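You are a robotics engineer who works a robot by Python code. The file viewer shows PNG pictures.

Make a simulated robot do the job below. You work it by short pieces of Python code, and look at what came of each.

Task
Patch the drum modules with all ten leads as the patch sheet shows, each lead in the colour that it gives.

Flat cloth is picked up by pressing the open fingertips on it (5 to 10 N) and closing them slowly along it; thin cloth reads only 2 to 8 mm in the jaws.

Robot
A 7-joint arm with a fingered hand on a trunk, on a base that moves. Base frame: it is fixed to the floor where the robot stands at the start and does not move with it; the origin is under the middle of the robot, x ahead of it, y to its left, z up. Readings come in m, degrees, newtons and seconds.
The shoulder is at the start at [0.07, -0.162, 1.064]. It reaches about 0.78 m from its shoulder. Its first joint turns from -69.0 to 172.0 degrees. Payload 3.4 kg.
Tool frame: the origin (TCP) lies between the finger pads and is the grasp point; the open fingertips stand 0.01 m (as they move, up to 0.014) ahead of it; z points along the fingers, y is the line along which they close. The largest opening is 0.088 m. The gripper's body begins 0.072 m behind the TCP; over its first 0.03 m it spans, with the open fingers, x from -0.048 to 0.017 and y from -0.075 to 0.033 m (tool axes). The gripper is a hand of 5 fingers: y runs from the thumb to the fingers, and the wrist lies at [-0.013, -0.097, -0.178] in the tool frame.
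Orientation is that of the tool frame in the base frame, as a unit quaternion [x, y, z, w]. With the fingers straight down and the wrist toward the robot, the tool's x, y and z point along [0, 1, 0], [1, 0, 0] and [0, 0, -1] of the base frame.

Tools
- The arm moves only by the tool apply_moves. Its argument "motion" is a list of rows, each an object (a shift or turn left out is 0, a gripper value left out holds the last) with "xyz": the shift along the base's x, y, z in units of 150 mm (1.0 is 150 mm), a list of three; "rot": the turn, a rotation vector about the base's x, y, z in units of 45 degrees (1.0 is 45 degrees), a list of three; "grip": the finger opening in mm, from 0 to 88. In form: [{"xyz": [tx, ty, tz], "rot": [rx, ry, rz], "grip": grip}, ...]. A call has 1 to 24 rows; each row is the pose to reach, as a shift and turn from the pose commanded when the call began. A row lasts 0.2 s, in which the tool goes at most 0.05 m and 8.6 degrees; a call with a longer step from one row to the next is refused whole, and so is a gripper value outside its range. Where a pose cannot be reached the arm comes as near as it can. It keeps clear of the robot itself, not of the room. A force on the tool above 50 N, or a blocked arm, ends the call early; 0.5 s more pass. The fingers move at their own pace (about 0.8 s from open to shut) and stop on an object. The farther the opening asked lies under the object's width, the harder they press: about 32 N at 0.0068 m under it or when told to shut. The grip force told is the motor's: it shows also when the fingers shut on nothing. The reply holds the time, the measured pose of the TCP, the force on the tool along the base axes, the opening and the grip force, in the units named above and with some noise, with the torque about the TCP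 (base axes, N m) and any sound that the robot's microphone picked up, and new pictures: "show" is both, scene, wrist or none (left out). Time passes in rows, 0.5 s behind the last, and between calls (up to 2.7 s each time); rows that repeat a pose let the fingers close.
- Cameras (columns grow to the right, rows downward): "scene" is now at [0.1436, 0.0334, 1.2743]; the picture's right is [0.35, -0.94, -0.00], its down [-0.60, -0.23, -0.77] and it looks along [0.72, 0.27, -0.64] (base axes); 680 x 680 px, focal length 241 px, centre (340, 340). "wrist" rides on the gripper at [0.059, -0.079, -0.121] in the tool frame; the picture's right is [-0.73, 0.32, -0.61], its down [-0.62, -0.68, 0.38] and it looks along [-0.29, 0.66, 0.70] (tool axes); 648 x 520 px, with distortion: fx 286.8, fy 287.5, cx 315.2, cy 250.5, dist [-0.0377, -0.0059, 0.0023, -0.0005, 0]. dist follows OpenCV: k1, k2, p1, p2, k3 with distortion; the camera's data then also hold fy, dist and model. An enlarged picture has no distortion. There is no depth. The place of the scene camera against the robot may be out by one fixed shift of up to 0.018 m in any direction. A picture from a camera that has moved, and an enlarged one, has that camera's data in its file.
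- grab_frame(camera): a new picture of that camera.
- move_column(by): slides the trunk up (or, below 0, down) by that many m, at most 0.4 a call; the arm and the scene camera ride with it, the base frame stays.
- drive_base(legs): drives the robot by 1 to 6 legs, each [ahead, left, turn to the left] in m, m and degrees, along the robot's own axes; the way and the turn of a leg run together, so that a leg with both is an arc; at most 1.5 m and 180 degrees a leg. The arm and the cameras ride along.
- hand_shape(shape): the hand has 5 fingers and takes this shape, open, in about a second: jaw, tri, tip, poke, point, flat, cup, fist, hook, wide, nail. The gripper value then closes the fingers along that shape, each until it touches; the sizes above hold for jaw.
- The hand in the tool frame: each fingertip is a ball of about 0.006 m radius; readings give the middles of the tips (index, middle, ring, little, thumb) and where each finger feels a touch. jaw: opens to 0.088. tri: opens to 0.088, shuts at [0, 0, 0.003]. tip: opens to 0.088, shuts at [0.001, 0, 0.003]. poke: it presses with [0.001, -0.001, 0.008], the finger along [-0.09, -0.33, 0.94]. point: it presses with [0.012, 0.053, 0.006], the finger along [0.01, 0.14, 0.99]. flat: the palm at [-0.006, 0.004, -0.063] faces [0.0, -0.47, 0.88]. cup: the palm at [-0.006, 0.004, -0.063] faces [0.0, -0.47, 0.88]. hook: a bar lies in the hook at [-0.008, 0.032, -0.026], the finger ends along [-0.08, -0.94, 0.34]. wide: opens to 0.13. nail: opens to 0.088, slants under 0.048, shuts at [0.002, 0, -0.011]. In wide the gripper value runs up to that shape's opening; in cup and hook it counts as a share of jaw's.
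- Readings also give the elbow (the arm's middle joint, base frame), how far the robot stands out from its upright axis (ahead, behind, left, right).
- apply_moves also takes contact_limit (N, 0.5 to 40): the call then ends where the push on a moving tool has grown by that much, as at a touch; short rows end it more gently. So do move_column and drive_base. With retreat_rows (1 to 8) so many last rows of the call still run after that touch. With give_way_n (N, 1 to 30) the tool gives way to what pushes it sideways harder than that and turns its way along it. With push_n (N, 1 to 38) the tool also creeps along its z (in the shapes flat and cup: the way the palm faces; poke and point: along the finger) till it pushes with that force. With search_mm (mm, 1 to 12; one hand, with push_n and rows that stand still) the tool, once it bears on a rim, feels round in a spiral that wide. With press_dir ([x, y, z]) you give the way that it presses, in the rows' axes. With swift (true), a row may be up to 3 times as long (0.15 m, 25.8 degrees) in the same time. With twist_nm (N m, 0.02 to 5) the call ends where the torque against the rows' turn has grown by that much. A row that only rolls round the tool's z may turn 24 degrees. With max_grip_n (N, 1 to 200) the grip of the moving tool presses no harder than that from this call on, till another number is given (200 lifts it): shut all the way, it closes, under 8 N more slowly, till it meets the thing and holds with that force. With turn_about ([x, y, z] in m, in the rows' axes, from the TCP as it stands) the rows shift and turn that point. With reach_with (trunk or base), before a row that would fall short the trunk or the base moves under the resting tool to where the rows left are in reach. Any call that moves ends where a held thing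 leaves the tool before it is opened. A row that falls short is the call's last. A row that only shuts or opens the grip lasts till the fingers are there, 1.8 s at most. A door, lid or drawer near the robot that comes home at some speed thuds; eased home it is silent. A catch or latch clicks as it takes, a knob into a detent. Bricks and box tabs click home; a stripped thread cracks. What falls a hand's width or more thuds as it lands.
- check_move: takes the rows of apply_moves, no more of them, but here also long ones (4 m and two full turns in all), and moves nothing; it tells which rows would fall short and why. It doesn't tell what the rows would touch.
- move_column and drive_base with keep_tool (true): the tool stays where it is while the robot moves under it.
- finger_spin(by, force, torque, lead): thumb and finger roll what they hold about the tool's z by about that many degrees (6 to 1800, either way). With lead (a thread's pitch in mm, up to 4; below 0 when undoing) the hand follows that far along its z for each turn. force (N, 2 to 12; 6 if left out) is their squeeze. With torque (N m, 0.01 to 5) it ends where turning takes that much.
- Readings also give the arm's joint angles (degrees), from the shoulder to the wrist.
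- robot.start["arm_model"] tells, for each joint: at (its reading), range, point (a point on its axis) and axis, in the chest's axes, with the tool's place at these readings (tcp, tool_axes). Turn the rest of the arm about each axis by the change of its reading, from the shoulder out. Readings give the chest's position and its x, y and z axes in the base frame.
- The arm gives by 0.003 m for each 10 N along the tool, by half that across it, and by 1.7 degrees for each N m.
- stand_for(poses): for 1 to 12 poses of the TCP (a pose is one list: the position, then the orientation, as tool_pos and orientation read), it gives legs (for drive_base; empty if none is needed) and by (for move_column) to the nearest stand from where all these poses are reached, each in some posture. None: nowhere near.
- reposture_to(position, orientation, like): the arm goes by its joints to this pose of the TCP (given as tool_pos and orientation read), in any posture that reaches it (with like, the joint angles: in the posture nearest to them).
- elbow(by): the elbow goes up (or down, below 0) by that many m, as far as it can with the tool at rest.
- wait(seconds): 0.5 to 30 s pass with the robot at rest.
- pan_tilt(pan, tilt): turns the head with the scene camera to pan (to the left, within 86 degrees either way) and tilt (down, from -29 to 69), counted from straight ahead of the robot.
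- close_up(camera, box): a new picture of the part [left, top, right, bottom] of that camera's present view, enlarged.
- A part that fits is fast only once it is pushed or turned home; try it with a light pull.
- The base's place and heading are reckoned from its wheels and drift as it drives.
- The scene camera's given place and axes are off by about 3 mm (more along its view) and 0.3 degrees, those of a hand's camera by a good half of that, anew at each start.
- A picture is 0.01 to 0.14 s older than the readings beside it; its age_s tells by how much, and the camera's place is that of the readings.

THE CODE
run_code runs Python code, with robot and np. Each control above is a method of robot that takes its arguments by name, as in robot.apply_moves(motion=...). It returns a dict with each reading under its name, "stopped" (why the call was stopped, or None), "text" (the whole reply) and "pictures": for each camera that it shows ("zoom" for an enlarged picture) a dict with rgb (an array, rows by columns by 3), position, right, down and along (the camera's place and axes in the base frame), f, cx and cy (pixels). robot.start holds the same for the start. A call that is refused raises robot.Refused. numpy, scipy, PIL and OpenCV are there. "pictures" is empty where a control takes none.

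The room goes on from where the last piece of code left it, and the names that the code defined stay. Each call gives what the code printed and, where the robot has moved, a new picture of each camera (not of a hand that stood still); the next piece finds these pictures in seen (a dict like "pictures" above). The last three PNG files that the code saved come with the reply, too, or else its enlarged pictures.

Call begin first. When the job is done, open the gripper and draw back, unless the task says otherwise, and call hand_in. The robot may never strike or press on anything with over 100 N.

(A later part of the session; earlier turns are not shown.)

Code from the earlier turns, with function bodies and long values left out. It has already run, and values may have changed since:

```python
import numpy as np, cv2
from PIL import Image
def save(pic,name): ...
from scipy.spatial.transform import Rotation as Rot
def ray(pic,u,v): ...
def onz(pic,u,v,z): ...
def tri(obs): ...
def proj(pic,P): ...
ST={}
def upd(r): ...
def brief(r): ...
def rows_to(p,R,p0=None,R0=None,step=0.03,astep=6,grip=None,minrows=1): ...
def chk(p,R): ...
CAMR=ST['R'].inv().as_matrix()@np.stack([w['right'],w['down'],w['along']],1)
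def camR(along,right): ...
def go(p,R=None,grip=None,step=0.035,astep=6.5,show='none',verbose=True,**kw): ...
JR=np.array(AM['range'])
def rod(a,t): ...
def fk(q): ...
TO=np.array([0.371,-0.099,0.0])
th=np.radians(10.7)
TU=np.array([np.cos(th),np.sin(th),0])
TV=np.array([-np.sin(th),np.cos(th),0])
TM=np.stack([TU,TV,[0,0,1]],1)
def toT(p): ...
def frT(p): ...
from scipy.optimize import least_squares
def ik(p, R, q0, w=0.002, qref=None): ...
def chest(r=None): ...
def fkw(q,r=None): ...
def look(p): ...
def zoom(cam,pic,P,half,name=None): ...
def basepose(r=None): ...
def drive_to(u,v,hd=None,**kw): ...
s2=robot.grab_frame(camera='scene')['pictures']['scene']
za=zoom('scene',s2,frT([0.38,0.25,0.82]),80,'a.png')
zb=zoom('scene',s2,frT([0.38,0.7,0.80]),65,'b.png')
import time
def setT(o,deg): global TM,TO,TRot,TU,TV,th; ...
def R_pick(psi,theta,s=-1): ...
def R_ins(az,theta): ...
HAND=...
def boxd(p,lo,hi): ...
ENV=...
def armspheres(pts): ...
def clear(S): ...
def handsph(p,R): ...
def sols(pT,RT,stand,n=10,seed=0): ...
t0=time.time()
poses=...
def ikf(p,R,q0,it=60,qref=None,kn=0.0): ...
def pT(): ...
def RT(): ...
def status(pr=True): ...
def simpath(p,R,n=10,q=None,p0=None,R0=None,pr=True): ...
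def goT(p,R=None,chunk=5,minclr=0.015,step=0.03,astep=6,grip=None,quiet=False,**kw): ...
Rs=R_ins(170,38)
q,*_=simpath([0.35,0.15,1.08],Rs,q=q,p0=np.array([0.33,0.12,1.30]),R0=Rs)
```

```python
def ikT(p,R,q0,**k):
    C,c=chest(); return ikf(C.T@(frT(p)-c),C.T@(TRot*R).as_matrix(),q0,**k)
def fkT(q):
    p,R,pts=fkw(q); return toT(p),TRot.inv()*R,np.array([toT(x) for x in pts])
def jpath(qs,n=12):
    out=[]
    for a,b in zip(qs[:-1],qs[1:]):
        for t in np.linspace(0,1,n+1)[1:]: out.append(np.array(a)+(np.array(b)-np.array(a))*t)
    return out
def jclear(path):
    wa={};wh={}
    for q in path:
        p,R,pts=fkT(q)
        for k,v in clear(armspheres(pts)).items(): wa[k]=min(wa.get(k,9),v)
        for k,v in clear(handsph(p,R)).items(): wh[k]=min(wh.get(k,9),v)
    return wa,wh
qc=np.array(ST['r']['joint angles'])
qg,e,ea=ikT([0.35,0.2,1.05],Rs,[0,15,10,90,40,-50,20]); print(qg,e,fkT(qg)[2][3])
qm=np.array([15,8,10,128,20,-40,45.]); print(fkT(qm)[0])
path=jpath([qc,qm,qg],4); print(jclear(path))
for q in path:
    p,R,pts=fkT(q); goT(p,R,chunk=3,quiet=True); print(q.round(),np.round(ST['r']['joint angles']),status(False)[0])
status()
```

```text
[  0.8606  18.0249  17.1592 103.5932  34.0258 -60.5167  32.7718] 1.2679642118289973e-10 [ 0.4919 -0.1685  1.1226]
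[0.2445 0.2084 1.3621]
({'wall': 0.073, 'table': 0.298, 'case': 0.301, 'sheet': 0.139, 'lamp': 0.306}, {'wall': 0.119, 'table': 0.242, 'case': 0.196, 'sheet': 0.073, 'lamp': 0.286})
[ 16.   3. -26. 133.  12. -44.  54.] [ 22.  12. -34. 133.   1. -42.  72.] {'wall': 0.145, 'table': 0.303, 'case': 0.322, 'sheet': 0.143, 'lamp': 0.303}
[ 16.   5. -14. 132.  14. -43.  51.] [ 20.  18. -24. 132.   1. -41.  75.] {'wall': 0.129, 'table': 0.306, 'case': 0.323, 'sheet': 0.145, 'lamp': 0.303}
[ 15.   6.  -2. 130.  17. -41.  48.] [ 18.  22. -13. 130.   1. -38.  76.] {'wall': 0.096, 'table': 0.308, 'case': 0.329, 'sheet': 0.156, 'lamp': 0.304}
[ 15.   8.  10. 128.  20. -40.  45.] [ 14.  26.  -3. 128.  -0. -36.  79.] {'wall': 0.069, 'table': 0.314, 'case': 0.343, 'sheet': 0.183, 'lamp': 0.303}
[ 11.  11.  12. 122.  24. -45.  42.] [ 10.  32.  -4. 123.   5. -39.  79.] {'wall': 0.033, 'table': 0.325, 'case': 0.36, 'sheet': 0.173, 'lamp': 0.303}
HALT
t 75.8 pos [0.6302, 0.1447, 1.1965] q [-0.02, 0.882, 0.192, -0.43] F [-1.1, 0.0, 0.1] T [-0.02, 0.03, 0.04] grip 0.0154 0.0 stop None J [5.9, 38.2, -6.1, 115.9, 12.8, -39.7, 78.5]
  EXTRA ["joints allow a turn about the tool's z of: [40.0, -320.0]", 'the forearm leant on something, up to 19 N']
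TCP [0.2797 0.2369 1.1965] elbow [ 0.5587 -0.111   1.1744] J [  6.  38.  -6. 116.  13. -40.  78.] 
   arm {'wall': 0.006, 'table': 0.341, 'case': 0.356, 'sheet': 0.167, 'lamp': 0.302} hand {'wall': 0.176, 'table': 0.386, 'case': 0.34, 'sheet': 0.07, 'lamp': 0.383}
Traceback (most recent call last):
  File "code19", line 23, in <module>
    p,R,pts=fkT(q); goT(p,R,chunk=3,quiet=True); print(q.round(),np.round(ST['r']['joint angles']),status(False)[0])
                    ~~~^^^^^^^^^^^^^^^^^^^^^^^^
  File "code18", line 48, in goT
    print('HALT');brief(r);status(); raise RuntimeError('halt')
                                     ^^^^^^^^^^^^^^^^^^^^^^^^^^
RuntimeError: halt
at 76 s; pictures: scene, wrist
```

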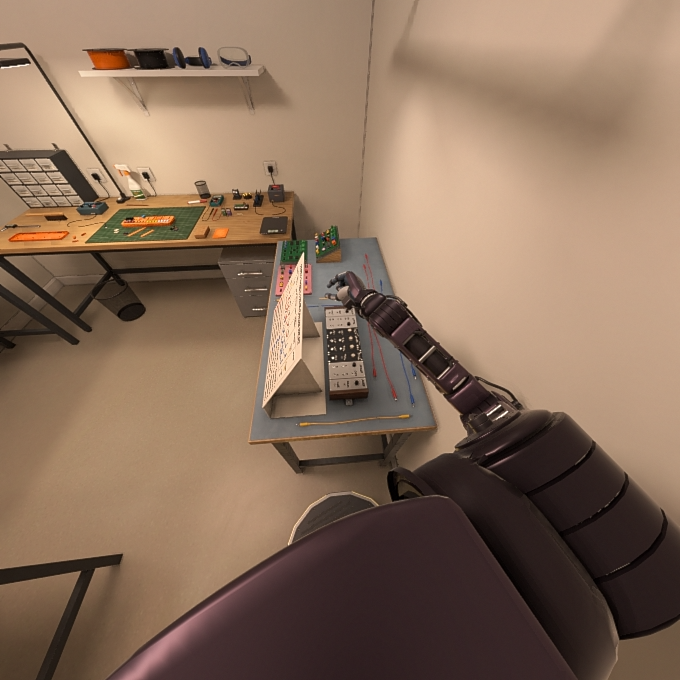

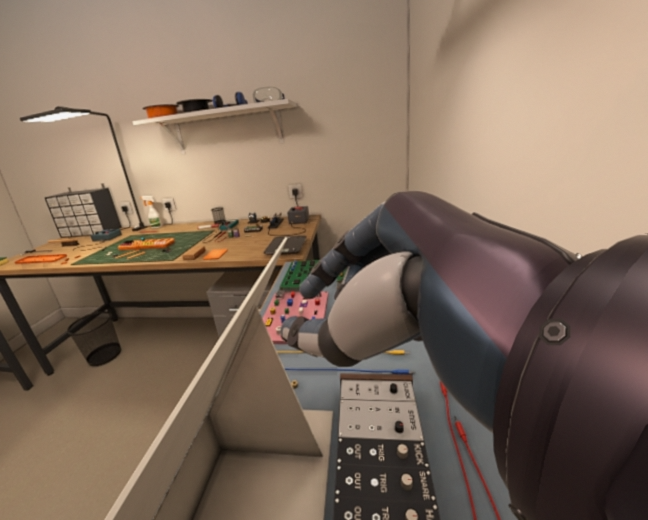

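```python
r=upd(robot.elbow(by=-0.05)); brief(r); status(); print(r['stands out'])
r=upd(robot.wait(seconds=0.5)); brief(r)
```

```text
t 77.0 pos [0.6364, 0.1458, 1.1975] q [-0.019, 0.881, 0.193, -0.43] F [0.6, -0.8, 0.2] T [-0.02, 0.02, 0.02] grip 0.0154 0.0 stop None J [6.4, 20.3, 8.1, 116.0, 24.1, -46.6, 49.5]
  EXTRA ['the forearm leant on something, up to 20 N']
TCP [0.286  0.2373 1.1975] elbow [ 0.49   -0.1384  1.1301] J [  6.  20.   8. 116.  24. -47.  50.] 
   arm {'wall': 0.075, 'table': 0.308, 'case': 0.338, 'sheet': 0.172, 'lamp': 0.305} hand {'wall': 0.17, 'table': 0.387, 'case': 0.341, 'sheet': 0.076, 'lamp': 0.383}
[0.574, 0.261, 0.261, 0.335]
t 77.5 pos [0.6357, 0.1434, 1.1974] q [-0.019, 0.881, 0.193, -0.43] F [0.1, -0.2, -0.5] T [0.01, -0.01, 0.03] grip 0.0154 0.1 stop None J [6.4, 20.3, 8.1, 116.0, 23.9, -46.6, 49.6]
  EXTRA ['mean force: [0.05, 0.02, -0.18]']
at 77 s; pictures: scene, wrist
```

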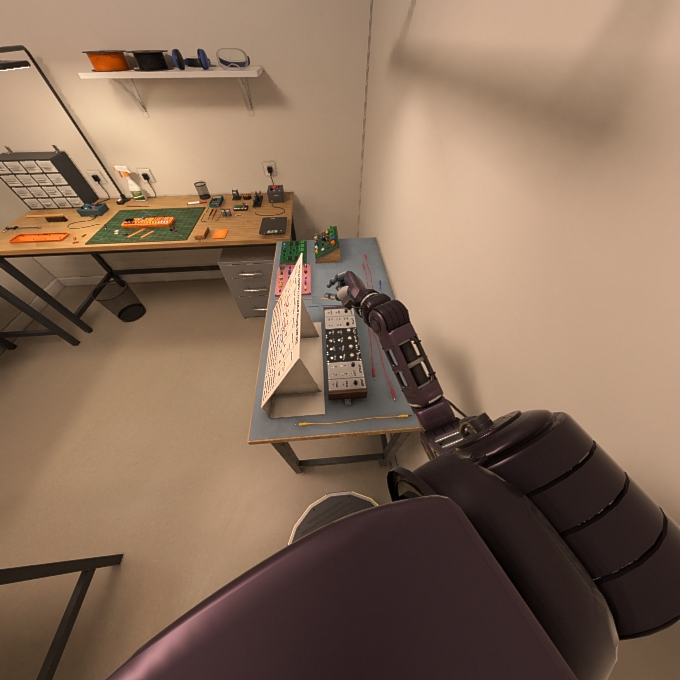

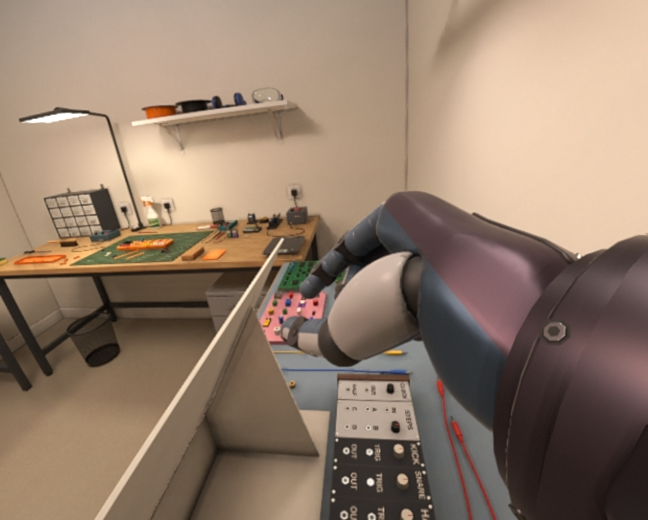

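```python
def armspheres(pts):
    S=[]
    for a,b,r0,r1 in ((pts[1],pts[3],.07,.068),(pts[3],pts[5],.068,.045)):
        for t in np.linspace(0,1,6): S.append([*(a+(b-a)*t),r0+(r1-r0)*t])
    return np.array(S)
def goT(p,R=None,chunk=4,minclr=0.03,step=0.03,astep=6,grip=None,quiet=False,**kw):
    R=RT() if R is None else R
    for it in range(40):
        rows=rows_to(frT(p),TRot*R,step=step,astep=astep,grip=grip); last=len(rows)<=chunk
        r=upd(robot.apply_moves(motion=rows[:chunk],**kw))
        a,h=status(False)
        if r['stopped'] or 'out of reach' in r['text'] or 'leant' in r['text'] or min(a.values())<minclr:
            print('HALT');brief(r);status(); raise RuntimeError('halt')
        if last: break
    if not quiet: status()
    return r
r=drive_to(0.18,-0.36,keep_tool=True); status()
```

```text
t 80.2 pos [0.6324, 0.1455, 1.1982] q [-0.02, 0.881, 0.193, -0.43] F [-0.2, 0.1, -0.1] T [0.02, 0.03, -0.01] grip 0.0154 0.1 stop None J [-6.8, 36.1, 19.7, 113.6, 46.5, -36.9, 44.4]
base (array([ 0.1783, -0.3609]), np.float64(113.30000000000001)) [0.527, 0.261, 0.261, 0.433]
TCP [0.282  0.2375 1.1982] elbow [ 0.4738 -0.1592  1.1692] J [ -7.  36.  20. 114.  46. -37.  44.] 
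   arm {'wall': 0.073, 'table': 0.334, 'case': 0.35, 'sheet': 0.166, 'lamp': 0.291} hand {'wall': 0.174, 'table': 0.387, 'case': 0.341, 'sheet': 0.073, 'lamp': 0.382}
at 80 s; pictures: scene, wrist
```

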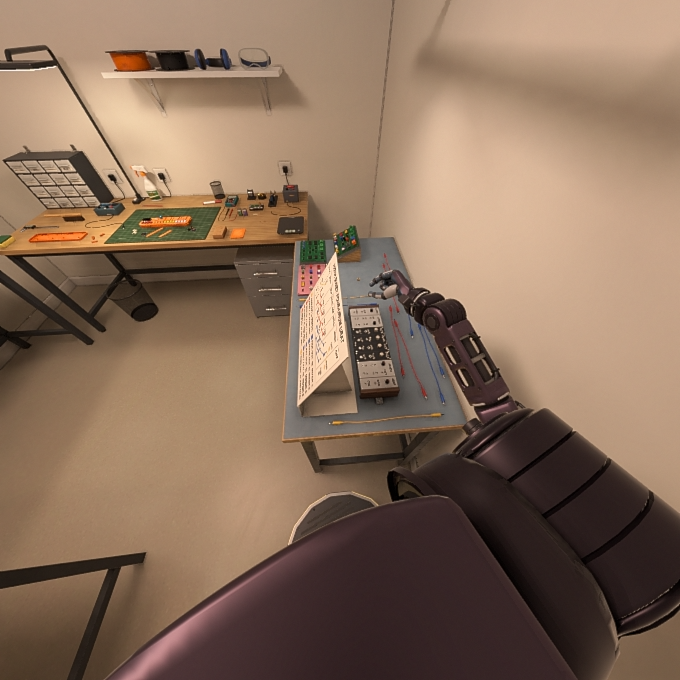

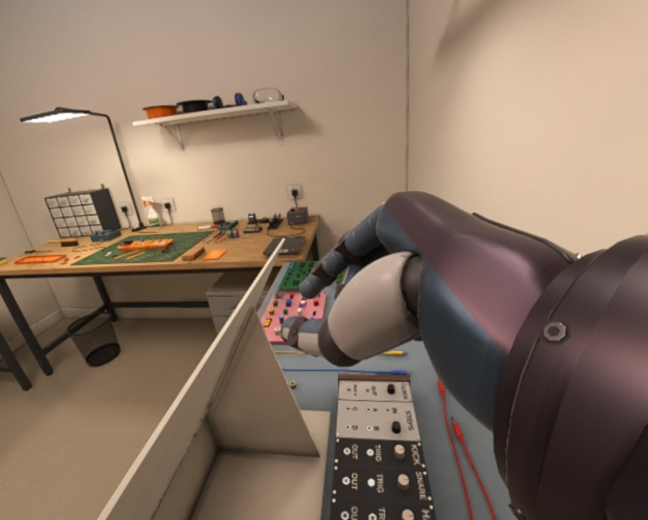

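```python
simpath([0.33,0.22,1.04],Rs)
goT([0.33,0.22,1.04],Rs,chunk=2)
r=drive_to(0.19,-0.245,contact_limit=10); status()
```

```text
sim: turn 26 q [ -8.  43.   9.  93.  56. -41.  36.] err 0.0 elbow [ 0.4963 -0.1498  1.1902] 
   arm {'wall': 0.05, 'table': 0.325, 'case': 0.284, 'sheet': 0.166, 'lamp': 0.291} hand {'wall': 0.139, 'table': 0.232, 'case': 0.186, 'sheet': 0.07, 'lamp': 0.392}
TCP [0.3307 0.2205 1.0401] elbow [ 0.4969 -0.1499  1.1874] J [ -8.  43.   9.  94.  55. -41.  37.] 
   arm {'wall': 0.05, 'table': 0.324, 'case': 0.284, 'sheet': 0.173, 'lamp': 0.292} hand {'wall': 0.139, 'table': 0.232, 'case': 0.186, 'sheet': 0.11, 'lamp': 0.472}
t 86.3 pos [0.6798, 0.2515, 1.039] q [0.03, 0.946, 0.01, -0.323] F [-0.4, 0.2, -0.5] T [0.01, 0.01, 0.04] grip 0.0154 0.1 stop None J [-7.8, 42.9, 9.3, 93.6, 54.7, -41.3, 37.1]
base (array([ 0.1897, -0.2475]), np.float64(113.5)) [0.5, 0.261, 0.261, 0.467]
TCP [0.3413 0.3373 1.039 ] elbow [ 0.5087 -0.0335  1.1881] J [ -8.  43.   9.  94.  55. -41.  37.] 
   arm {'wall': 0.038, 'table': 0.322, 'case': 0.284, 'sheet': 0.186, 'lamp': 0.23} hand {'wall': 0.129, 'table': 0.231, 'case': 0.185, 'sheet': 0.12, 'lamp': 0.473}
at 86 s; pictures: scene, wrist
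```

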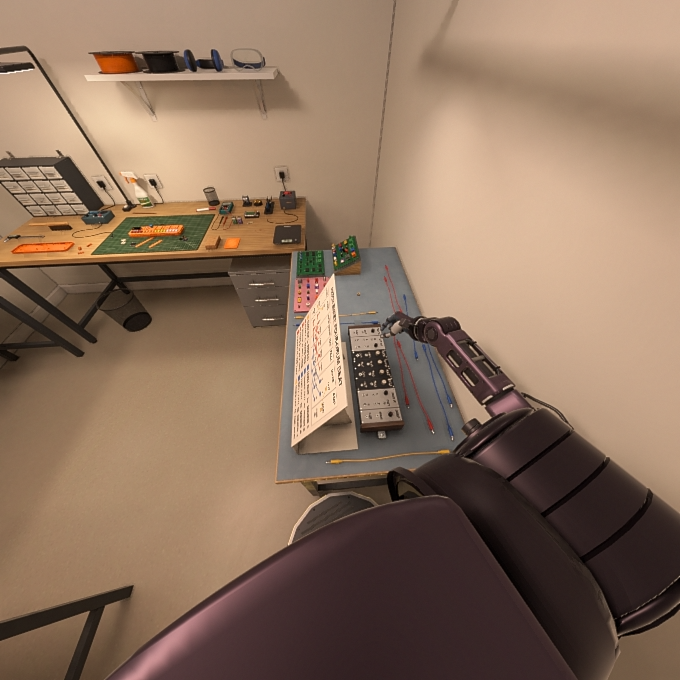

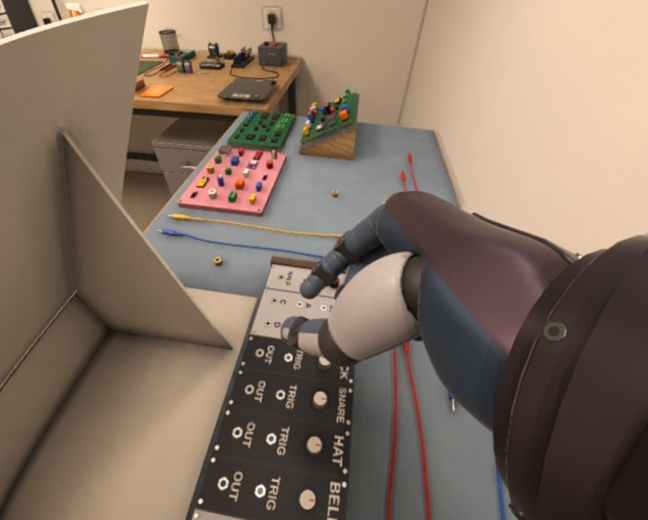

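```python
r=upd(robot.elbow(by=-0.03)); status()
s3=robot.grab_frame(camera='scene')['pictures']['scene']
for n,uv in [('FR',(276,483)),('BL',(395,247)),('FL',(291,251))]: print(n,toT(onz(s3,*uv,0.8)))
w=robot.grab_frame(camera='wrist')['pictures']['wrist']
zc=zoom('wrist',w,frT([0.32,0.33,0.845]),110,'a.png')
zd=zoom('scene',s3,frT([0.38,0.25,0.83]),75,'b.png')
```

```text
TCP [0.343  0.3371 1.0386] elbow [ 0.4678 -0.0414  1.1559] J [ -4.  33.  19.  94.  52. -51.  27.] 
   arm {'wall': 0.079, 'table': 0.29, 'case': 0.27, 'sheet': 0.185, 'lamp': 0.231} hand {'wall': 0.127, 'table': 0.231, 'case': 0.185, 'sheet': 0.122, 'lamp': 0.474}
FR [-0.0009 -0.0006  0.8   ]
BL [0.604  1.1866 0.8   ]
FL [-0.0175  1.1917  0.8   ]
at 87 s; pictures: scene, wrist, a.png, b.png
```

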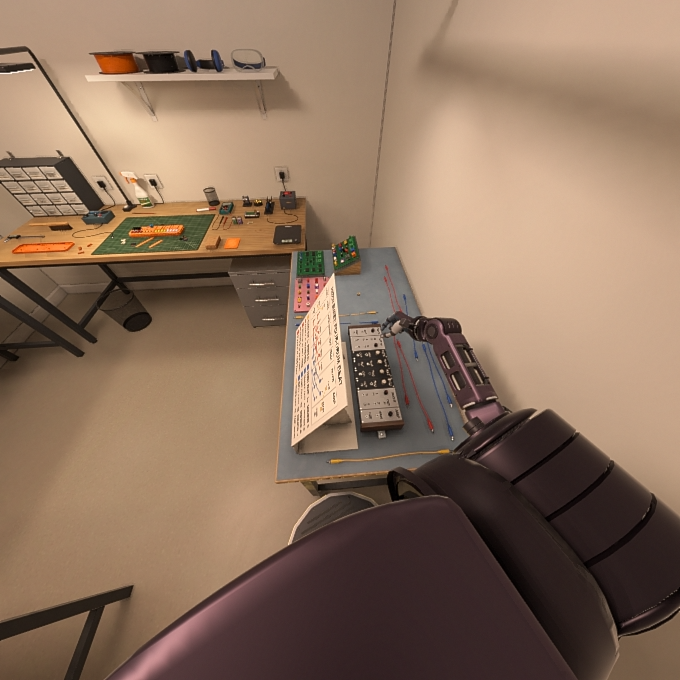

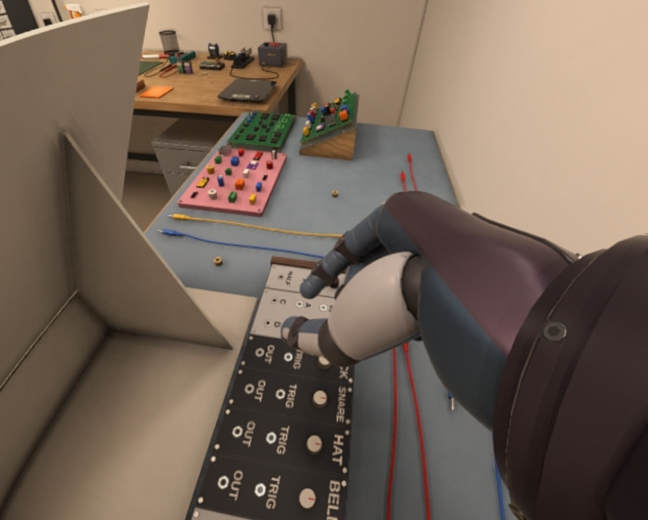

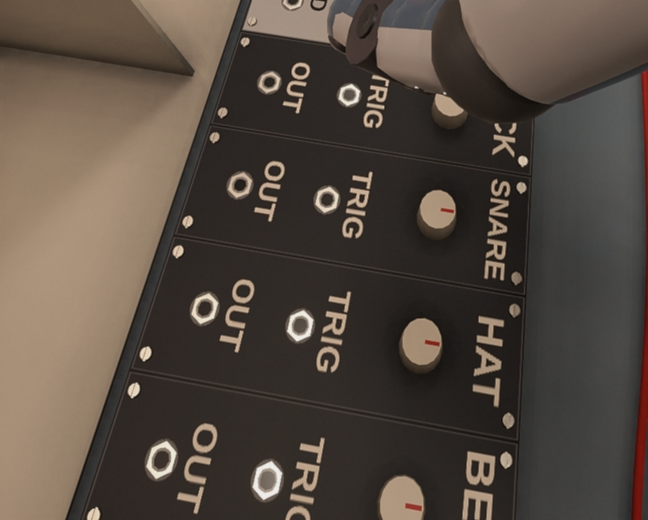

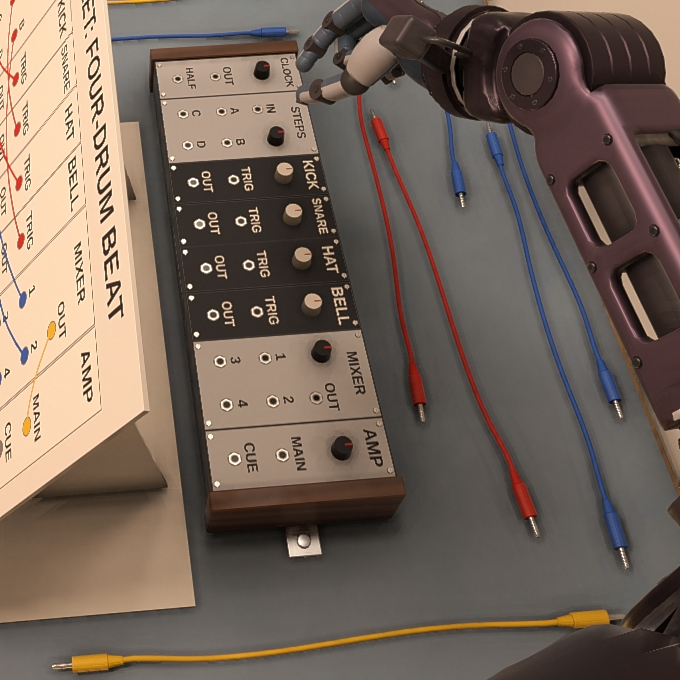

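```python
for n,a,b in [('KO',(269,82),(193,182)),('KT',(349,95),(234,180)),('SO',(239,185),(199,224)),('ST',(327,199),(241,221)),('HO',(204,308),(206,268)),('HT',(300,326),(249,265)),('BO',(161,460),(213,314)),('BT',(267,480),(257,311)),('knobH',(421,342),(302,256))]:
    p,e=tri([(zc,*a),(zd,*b)]); print(n,toT(p),np.round(e,4))
JPX={'HALF':(178,78),'COUT':(215,76),'IN':(258,109),'A':(222,111),'C':(183,114),'B':(227,142),'D':(188,145),'KT':(234,180),'KO':(193,182),'ST':(241,221),'SO':(199,224),'HT':(249,265),'HO':(206,268),'BT':(257,311),'BO':(213,314),'1':(265,358),'3':(220,361),'MO':(316,397),'2':(273,401),'4':(227,404),'MAIN':(283,455),'CUE':(235,458)}
SUR=[]
def survey_shot():
    r=upd(robot.wait(seconds=0.5))
    tiles=[]
    for box in ([150,160,366,333],[150,330,366,503],[280,330,496,503]):
        tiles.append(robot.close_up(camera='wrist',box=box)['pictures']['zoom'])
    SUR.append(dict(p=ST['p'].copy(),R=ST['R'],tiles=tiles))
survey_shot()
r=upd(robot.move_column(by=-0.10)); status(); survey_shot()
```

```text
KO [0.2812 0.3864 0.8534] [0.0027 0.0027]
KT [0.3149 0.3852 0.8554] [0.0022 0.0022]
SO [0.2814 0.3457 0.8538] [0.0025 0.0025]
ST [0.3152 0.3454 0.8556] [0.0022 0.0022]
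HO [0.282  0.3055 0.8542] [0.0023 0.0023]
HT [0.3156 0.305  0.856 ] [0.002 0.002]
BO [0.2824 0.2653 0.8549] [0.0024 0.0024]
BT [0.3158 0.2653 0.8558] [0.002 0.002]
knobH [0.3561 0.305  0.8653] [0.0018 0.0018]
TCP [0.3424 0.3367 0.9408] elbow [ 0.4675 -0.0416  1.0575] J [ -4.  32.  19.  94.  52. -51.  27.] 
   arm {'wall': 0.079, 'table': 0.193, 'case': 0.173, 'sheet': 0.164, 'lamp': 0.323} hand {'wall': 0.128, 'table': 0.133, 'case': 0.087, 'sheet': 0.121, 'lamp': 0.571}
at 90 s; pictures: scene, wrist, 095_zoom.png, 096_zoom.png, 097_zoom.png
```

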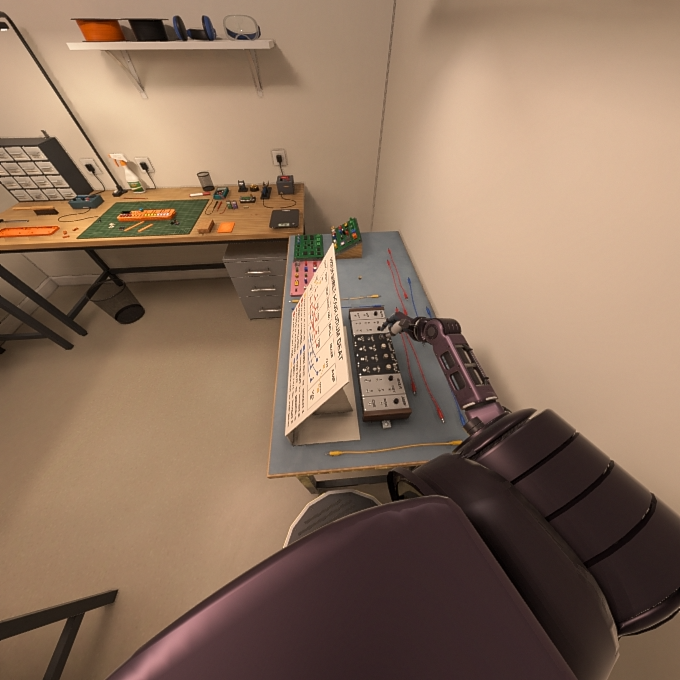

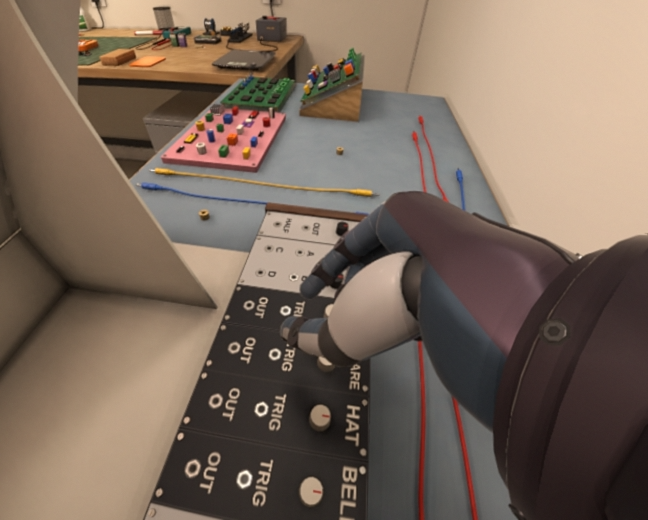

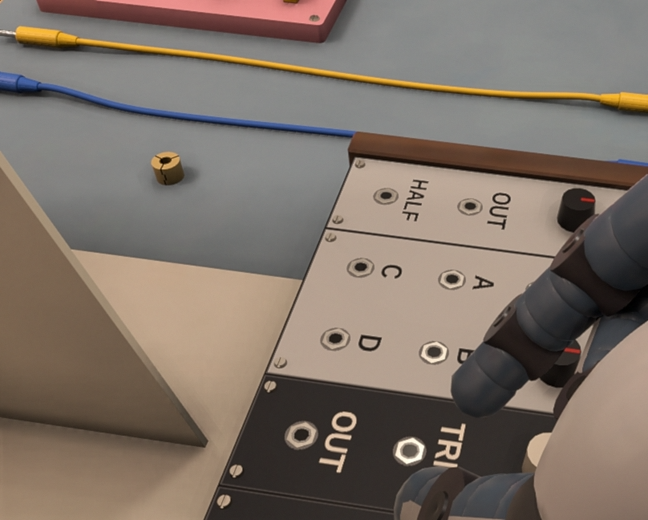

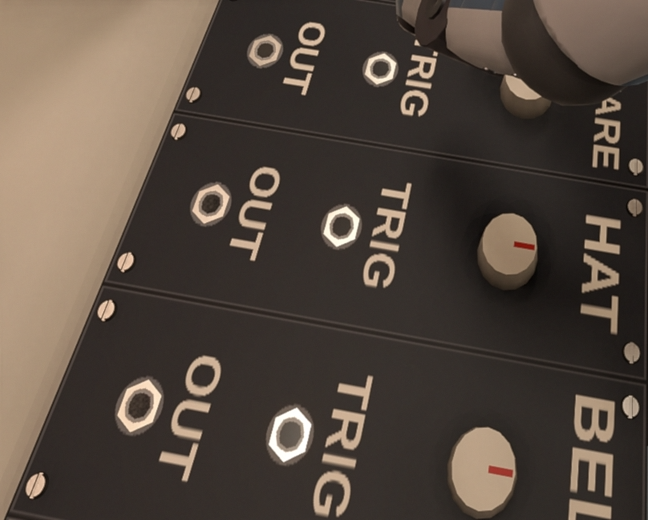

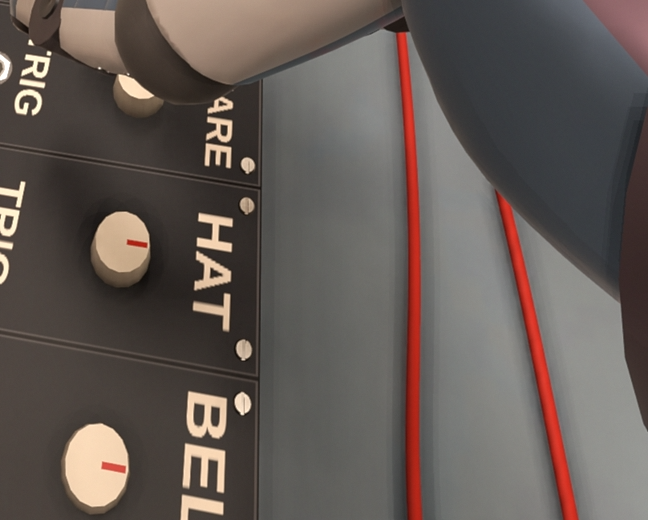

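```python
def survey_shot():
    r=upd(robot.wait(seconds=0.5)); w=robot.grab_frame(camera='wrist')['pictures']['wrist']
    tiles=[]
    for box in ([150,160,366,333],[150,330,366,503],[280,330,496,503],[0,250,216,423],[150,30,366,203]):
        tiles.append(robot.close_up(camera='wrist',box=box)['pictures']['zoom'])
    SUR.append(dict(p=ST['p'].copy(),R=ST['R'],tiles=tiles,w=w))
for p,R in [([0.34,0.46,0.94],R_ins(180,38)),([0.35,0.42,0.94],R_ins(205,30)),([0.36,0.38,0.95],R_ins(140,40)),([0.37,0.36,0.94],R_ins(160,15)),([0.33,0.26,0.93],R_ins(180,38))]:
    q,wa,wh,e=simpath(p,R,pr=False); print(p,q.round(),min(wa.values()),min(wh.values()),round(e,4))
    if e>0.002 or min(wa.values())<0.035: print('skip',wa); continue
    goT(p,R,chunk=3); survey_shot()
save(SUR[-1]['w'],'a.png')
```

```text
[0.34, 0.46, 0.94] [ 36.  36.   6.  38.  70. -53. -13.] 0.081 0.086 0.0
TCP [0.3394 0.461  0.9387] elbow [0.4143 0.1085 1.1283] J [ 35.  36.   6.  39.  70. -53. -12.] 
   arm {'wall': 0.11, 'table': 0.227, 'case': 0.188, 'sheet': 0.108, 'lamp': 0.324} hand {'wall': 0.11, 'table': 0.131, 'case': 0.085, 'sheet': 0.12, 'lamp': 0.575}
[0.35, 0.42, 0.94] [ 44.  39.   1.  27.  73. -69. -41.] 0.088 0.085 0.0
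TCP [0.3495 0.4186 0.9403] elbow [0.4206 0.1244 1.1536] J [ 41.  39.   2.  31.  74. -69. -38.] 
   arm {'wall': 0.089, 'table': 0.244, 'case': 0.211, 'sheet': 0.114, 'lamp': 0.324} hand {'wall': 0.088, 'table': 0.133, 'case': 0.087, 'sheet': 0.124, 'lamp': 0.557}
[0.36, 0.38, 0.95] [  3.  20.  23.  96.  15. -54.  58.] 0.086 0.088 0.0
TCP [0.3607 0.3766 0.95  ] elbow [ 0.3907 -0.0344  1.0277] J [  4.  18.  25.  97.  14. -55.  56.] 
   arm {'wall': 0.156, 'table': 0.162, 'case': 0.154, 'sheet': 0.12, 'lamp': 0.323} hand {'wall': 0.176, 'table': 0.142, 'case': 0.096, 'sheet': 0.097, 'lamp': 0.567}
[0.37, 0.36, 0.94] [  5.  32.  13.  95.  20. -68.  40.] 0.104 0.08 0.0
TCP [0.3692 0.3585 0.9387] elbow [ 0.4425 -0.0059  1.0576] J [  5.  31.  13.  96.  19. -69.  41.] 
   arm {'wall': 0.105, 'table': 0.19, 'case': 0.177, 'sheet': 0.133, 'lamp': 0.323} hand {'wall': 0.178, 'table': 0.131, 'case': 0.085, 'sheet': 0.08, 'lamp': 0.538}
[0.33, 0.26, 0.93] [-17.  31.  23. 103.  62. -52.  16.] 0.062 0.076 0.0
TCP [0.3328 0.2575 0.9299] elbow [ 0.4891 -0.0994  1.0613] J [-18.  32.  22. 103.  63. -51.  16.] 
   arm {'wall': 0.058, 'table': 0.203, 'case': 0.176, 'sheet': 0.185, 'lamp': 0.324} hand {'wall': 0.117, 'table': 0.122, 'case': 0.076, 'sheet': 0.114, 'lamp': 0.583}
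at 106 s; pictures: scene, wrist, a.png
```

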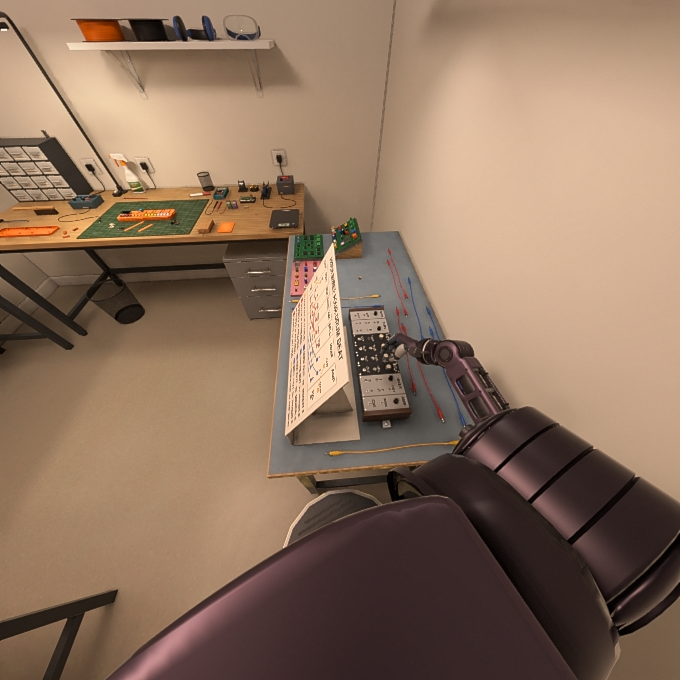

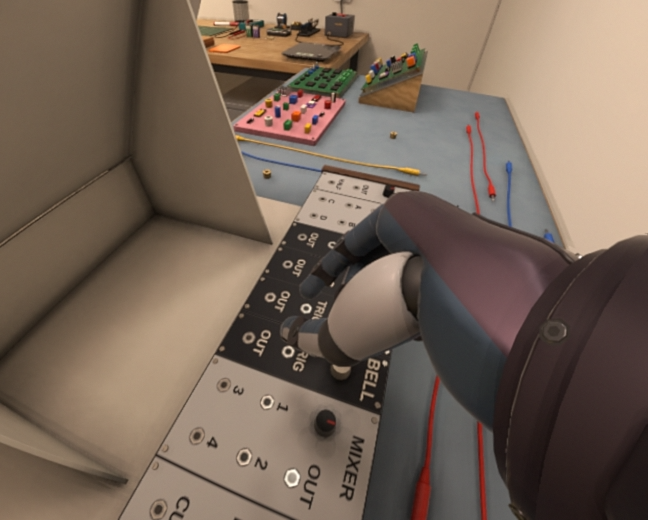

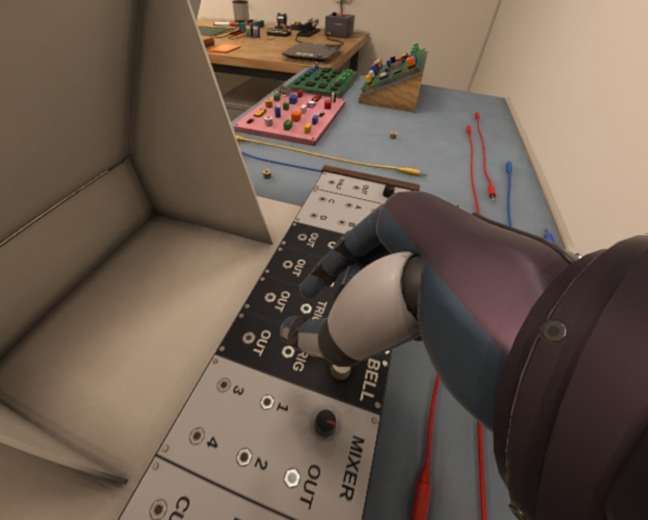

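```python
from scipy import ndimage as ndi
def ortho(pic,c,z,half,res,hv=None):
    hv=half if hv is None else hv
    nu=int(round(2*half/res))+1; nv=int(round(2*hv/res))+1
    U,V=np.meshgrid(c[0]+np.linspace(-half,half,nu),c[1]+np.linspace(hv,-hv,nv))
    Pw=np.stack([U,V,np.full_like(U,z)],-1).reshape(-1,3)@TM.T+TO
    X=(Pw-np.array(pic['position']))@np.stack([pic['right'],pic['down'],pic['along']],1)
    x=X[:,0]/X[:,2];y=X[:,1]/X[:,2]
    if pic.get('dist') is not None:
        k1,k2,p1,p2,k3=pic['dist'];r2=x*x+y*y;k=1+k1*r2+k2*r2*r2
        x,y=x*k+2*p1*x*y+p2*(r2+2*x*x),y*k+p1*(r2+2*y*y)+2*p2*x*y
    mx=(x*pic['f']+pic['cx']).reshape(nv,nu).astype('float32');my=(y*pic.get('fy',pic['f'])+pic['cy']).reshape(nv,nu).astype('float32')
    return cv2.remap(np.ascontiguousarray(pic['rgb']),mx,my,cv2.INTER_LINEAR),(mx,my)
J0={k:toT(onz(zd,*uv,0.85))[:2] for k,uv in JPX.items()}
def ringkernel(res):
    n=int(0.0042/res); y,x=np.mgrid[-n:n+1,-n:n+1]*res; r=np.hypot(x,y)
    hole=1/(1+np.exp((r-0.0018)/0.0001)); ring=1/(1+np.exp((0.0022-r)/0.0001))/(1+np.exp((r-0.0031)/0.0001))
    return hole/hole.sum(),ring/ring.sum()
def findjack(pic,c,z,half=0.010,res=0.0001):
    im,(mx,my)=ortho(pic,c,z,half,res); H,W=pic['rgb'].shape[:2]
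    m=len(mx)//2
    if not(25<mx[m,m]<W-25 and 25<my[m,m]<H-25): return None
    g=np.log(im.mean(2).astype('float32')+20); kh,kr=ringkernel(res)
    a=cv2.filter2D(g,-1,kr);b=cv2.filter2D(g,-1,kh); sd=np.sqrt(np.maximum(cv2.filter2D(g*g,-1,kr)-a*a,0))
    s=a-b-0.7*sd; n=kh.shape[0]//2; s[:n]=s[-n:]=-9; s[:,:n]=s[:,-n:]=-9
    i,j=np.unravel_index(s.argmax(),s.shape)
    return float(s[i,j]),(float(mx[i,j]),float(my[i,j])),np.array([c[0]-half+j*res,c[1]+half-i*res]),im,(j,i)
def collect(J,z,half,thr=0.3):
    obs=[];pat=[]
    for si,S in enumerate(SUR):
        for k,c in J.items():
            best=None
            for t in S['tiles']:
                f=findjack(t,c,z,half)
                if f and (best is None or f[0]>best[0][0]): best=(f,t)
            if best and best[0][0]>thr: obs.append((si,k,best[1],best[0][1],best[0][2],best[0][0])); im=best[0][3].copy(); cv2.circle(im,tuple(map(int,best[0][4])),19,(255,0,0),1); pat.append(cv2.resize(im,(80,80)))
    return obs,pat
obs,pat=collect(J0,0.85,0.014)
print(len(obs))
for o in obs[:60]: print(o[0],o[1],((o[4]-J0[o[1]])*1000).round(1),round(o[5],2),end=' | ')
while len(pat)%12: pat.append(np.zeros_like(pat[0]))
Image.fromarray(np.vstack([np.hstack(pat[i:i+12]) for i in range(0,len(pat),12)])).save('a.png')
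```

```text
78
0 HALF [ 0.7 -7.6] 0.86 | 0 IN [ 0.2 -6.2] 0.32 | 0 A [ 0.3 -6.7] 0.46 | 0 C [ 1.2 -6.3] 0.76 | 0 D [ 1.  -6.3] 0.71 | 0 KT [ 0.7 -5.2] 0.42 | 0 KO [ 1.6 -6. ] 0.78 | 0 ST [ 1.1 -5.3] 0.68 | 0 SO [ 1.9 -5.3] 0.86 | 0 HT [ 1.1 -4.9] 0.42 | 0 HO [ 1.8 -5. ] 0.7 | 0 BO [ 1.8 -5.3] 0.61 | 1 HALF [ 0.8 -9.7] 0.81 | 1 COUT [ 0.8 -9.1] 0.82 | 1 A [ 0.3 -8.6] 0.83 | 1 C [ 1.3 -8.2] 0.9 | 1 B [ 0.9 -8.3] 0.67 | 1 D [ 1.3 -8.1] 0.92 | 1 KT [ 0.9 -6.8] 0.44 | 1 KO [ 2.  -7.8] 0.9 | 1 ST [ 1.4 -6.7] 0.62 | 1 SO [ 2.4 -6.8] 0.6 | 1 HT [ 1.5 -6.1] 0.63 | 1 HO [ 2.4 -6.3] 0.7 | 1 BT [ 1.7 -6. ] 0.4 | 1 BO [ 2.5 -6.3] 0.63 | 2 HALF [ 1.7 -8.7] 0.94 | 2 A [ 1.  -7.4] 0.67 | 2 C [ 2.1 -7. ] 0.93 | 2 B [ 1.6 -7.1] 0.8 | 2 D [ 2.  -6.8] 0.67 | 2 KT [ 1.6 -5.4] 0.65 | 2 KO [ 2.6 -6.3] 0.71 | 3 HALF [ 3.7 -8.4] 0.99 | 3 A [ 3.  -7.1] 0.85 | 3 C [ 4.2 -6.6] 0.98 | 3 B [ 3.6 -6.6] 0.91 | 3 D [ 4.  -6.3] 1.0 | 3 KT [ 3.5 -4.8] 0.88 | 3 KO [ 4.5 -5.7] 0.68 | 3 ST [ 3.8 -4.7] 0.76 | 3 SO [ 4.9 -4.6] 0.62 | 3 HO [ 4.8 -4. ] 0.61 | 4 HALF [ 1.9 -9.6] 0.92 | 4 COUT [ 1.8 -9.1] 0.84 | 4 IN [ 0.8 -7.9] 0.56 | 4 A [ 1.2 -8.3] 0.5 | 4 C [ 2.3 -7.8] 0.81 | 4 D [ 2.1 -7.5] 0.73 | 4 KT [ 1.5 -6.3] 0.39 | 4 KO [ 2.7 -7.1] 0.78 | 4 ST [ 1.9 -6. ] 0.56 | 4 SO [ 3. -6.] 0.75 | 5 HALF [ 1.  -7.3] 0.86 | 5 COUT [ 1.1 -6.9] 0.82 | 5 IN [ 0.2 -5.9] 0.72 | 5 A [ 0.5 -6.3] 0.45 | 5 C [ 1.5 -5.8] 0.75 | 5 D [ 1.2 -5.7] 0.57 | 5 KO [ 1.8 -5.4] 0.62 |
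at 106 s; pictures: a.png
```

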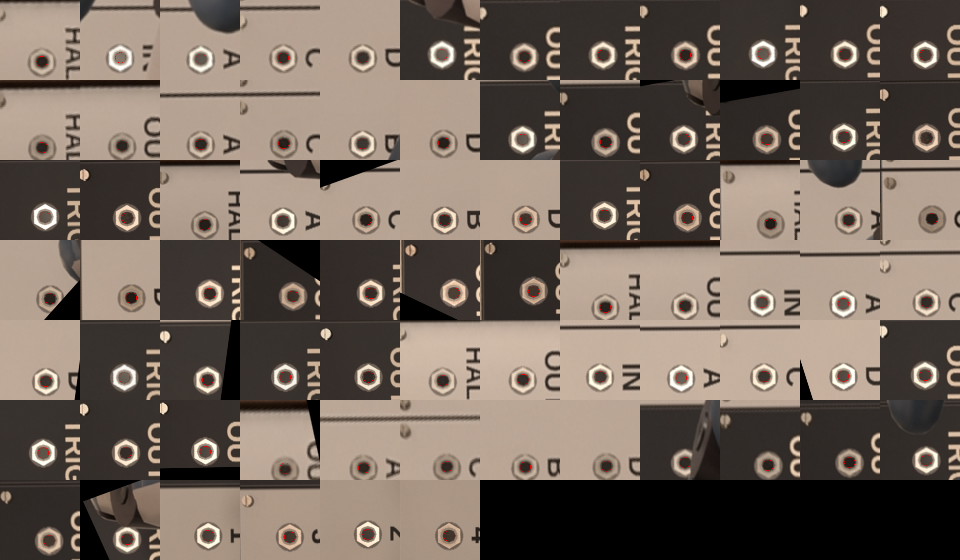

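```python
def corr(pic,x):
    # correction in camera frame: x[:3] shift (m), x[3:6] rotation (rad)
    M=np.stack([pic['right'],pic['down'],pic['along']],1); M=Rot.from_matrix(M).as_matrix(); M2=M@Rot.from_rotvec(x[3:6]).as_matrix()
    q=dict(pic); q['position']=np.array(pic['position'])+M@x[:3]; q['right'],q['down'],q['along']=M2.T; return q
names=[k for k in J0 if any(o[1]==k for o in obs)]
def bundle(obs,sp=0.0004,sc=0.0015,sr=np.radians(0.18)):
    nS=len(SUR)
    def f(x,full=False):
        c=x[:6]; z=x[6]; Jx=x[7:7+2*len(names)].reshape(-1,2); dv=x[7+2*len(names):].reshape(nS,3); res=[]
        for si,k,t,uv,_,s in obs:
            pc=corr(t,c); pc['position']=pc['position']+dv[si]
            res+=list((toT(onz(pc,*uv,z))[:2]-Jx[names.index(k)])/0.0002)
        if full: return np.array(res).reshape(-1,2)*0.2,c,z,Jx,dv
        return np.r_[res,c[:3]/sc,c[3:]/sr,dv.ravel()/sp]
    x0=np.r_[np.zeros(6),0.85,np.array([J0[k] for k in names]).ravel(),np.zeros(3*nS)]
    s=least_squares(f,x0,x_scale=0.001,loss='soft_l1'); cov=np.linalg.inv(s.jac.T@s.jac)
    return f(s.x,True),np.sqrt(np.diag(cov))
(res,c,z,Jx,dv),sd=bundle(obs)
print('rms',res.std(0),'cam',c[:3]*1000,np.degrees(c[3:]),'z',z,'sd',sd[:9]*1000); print(dv*1000)
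for k,j in zip(names,Jx): print(k,j)
for S in SUR:
    t=S['tiles'][0]; print(S['R'].inv().apply(t['position']-S['p']), np.degrees((Rot.from_matrix(S['R'].inv().as_matrix()@np.stack([t['right'],t['down'],t['along']],1)@CAMR.T)).as_rotvec()))
```

```text
rms [0.0896 0.0753] cam [-0.0823 -0.7951  0.4675] [-0.1156  0.0411  0.0202] z 0.8462393053863141 sd [0.72   1.206  0.8747 1.5913 2.0298 2.1019 1.3601 0.7149 1.025 ]
[[ 0.5024 -0.3529 -0.2578]
 [ 0.441   0.4345 -0.2369]
 [ 0.2703  0.9452 -0.0182]
 [-0.8659 -0.1965  0.5789]
 [-0.6283  0.155   0.5406]
 [ 0.0406 -1.2734 -0.4742]
 [-0.192   0.0155  0.0965]]
HALF [0.2809 0.4986]
COUT [0.3147 0.499 ]
IN [0.347  0.4593]
A [0.315  0.4591]
C [0.2812 0.4588]
B [0.3152 0.4253]
D [0.2815 0.4249]
KT [0.3156 0.3869]
KO [0.2818 0.3866]
ST [0.3159 0.3462]
SO [0.2821 0.3459]
HT [0.3163 0.3053]
HO [0.2825 0.305 ]
BT [0.3167 0.2646]
BO [0.2829 0.2642]
1 [0.317  0.2264]
3 [0.2832 0.2261]
2 [0.3173 0.1925]
4 [0.2835 0.1923]
[ 0.0602 -0.0793 -0.1208] [-0.0969 -0.0853 -0.1328]
[ 0.0597 -0.0799 -0.1206] [-0.0823 -0.1951 -0.2684]
[ 0.0597 -0.0818 -0.121 ] [-0.1294 -0.1054 -0.0986]
[ 0.0582 -0.0795 -0.1208] [-0.1753 -0.2341 -0.0201]
[ 0.0599 -0.0791 -0.1195] [-0.1755 -0.1597  0.07  ]
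[ 0.0595 -0.0783 -0.1217] [-0.2393 -0.0121 -0.0486]
[ 0.059  -0.0789 -0.1201] [-0.2654 -0.165  -0.0719]
at 106 s; pictures: none, as the robot has not moved
```

```python
A=[];B=[];Q=[]
for i in range(6):
    r=upd(robot.wait(seconds=0.5)); w=robot.grab_frame(camera='wrist')['pictures']['wrist']; w2=robot.close_up(camera='wrist',box=[150,330,366,503])['pictures']['zoom']
    A.append(r['tool_pos']);B.append(w['position']);Q.append(np.r_[w['along'],w2['position']-w['position']])
print(np.array(A),np.array(B),np.array(Q),sep='\n')
g=robot.grab_frame(camera='wrist'); print(g.keys(),g['text'])
```

```text
[[0.6807 0.1714 0.9297]
 [0.6807 0.1714 0.9297]
 [0.6807 0.1713 0.9296]
 [0.6807 0.1714 0.9296]
 [0.6807 0.1714 0.9296]
 [0.6807 0.1714 0.9296]]
[[0.7173 0.0967 1.0609]
 [0.7172 0.0967 1.0609]
 [0.7172 0.0966 1.0608]
 [0.7172 0.0966 1.0609]
 [0.7172 0.0966 1.0609]
 [0.7172 0.0966 1.0609]]
[[-0.275   0.6282 -0.7279  0.      0.      0.    ]
 [-0.275   0.6281 -0.728   0.      0.      0.    ]
 [-0.275   0.6281 -0.728   0.      0.      0.    ]
 [-0.275   0.6281 -0.728   0.      0.      0.    ]
 [-0.275   0.6281 -0.728   0.      0.      0.    ]
 [-0.275   0.6281 -0.728   0.      0.      0.    ]]
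dict_keys(['stopped', 'text', 'taken', 'pictures']) taken
at 109 s; pictures: scene, wrist, 158_zoom.png, 161_zoom.png, 164_zoom.png
```

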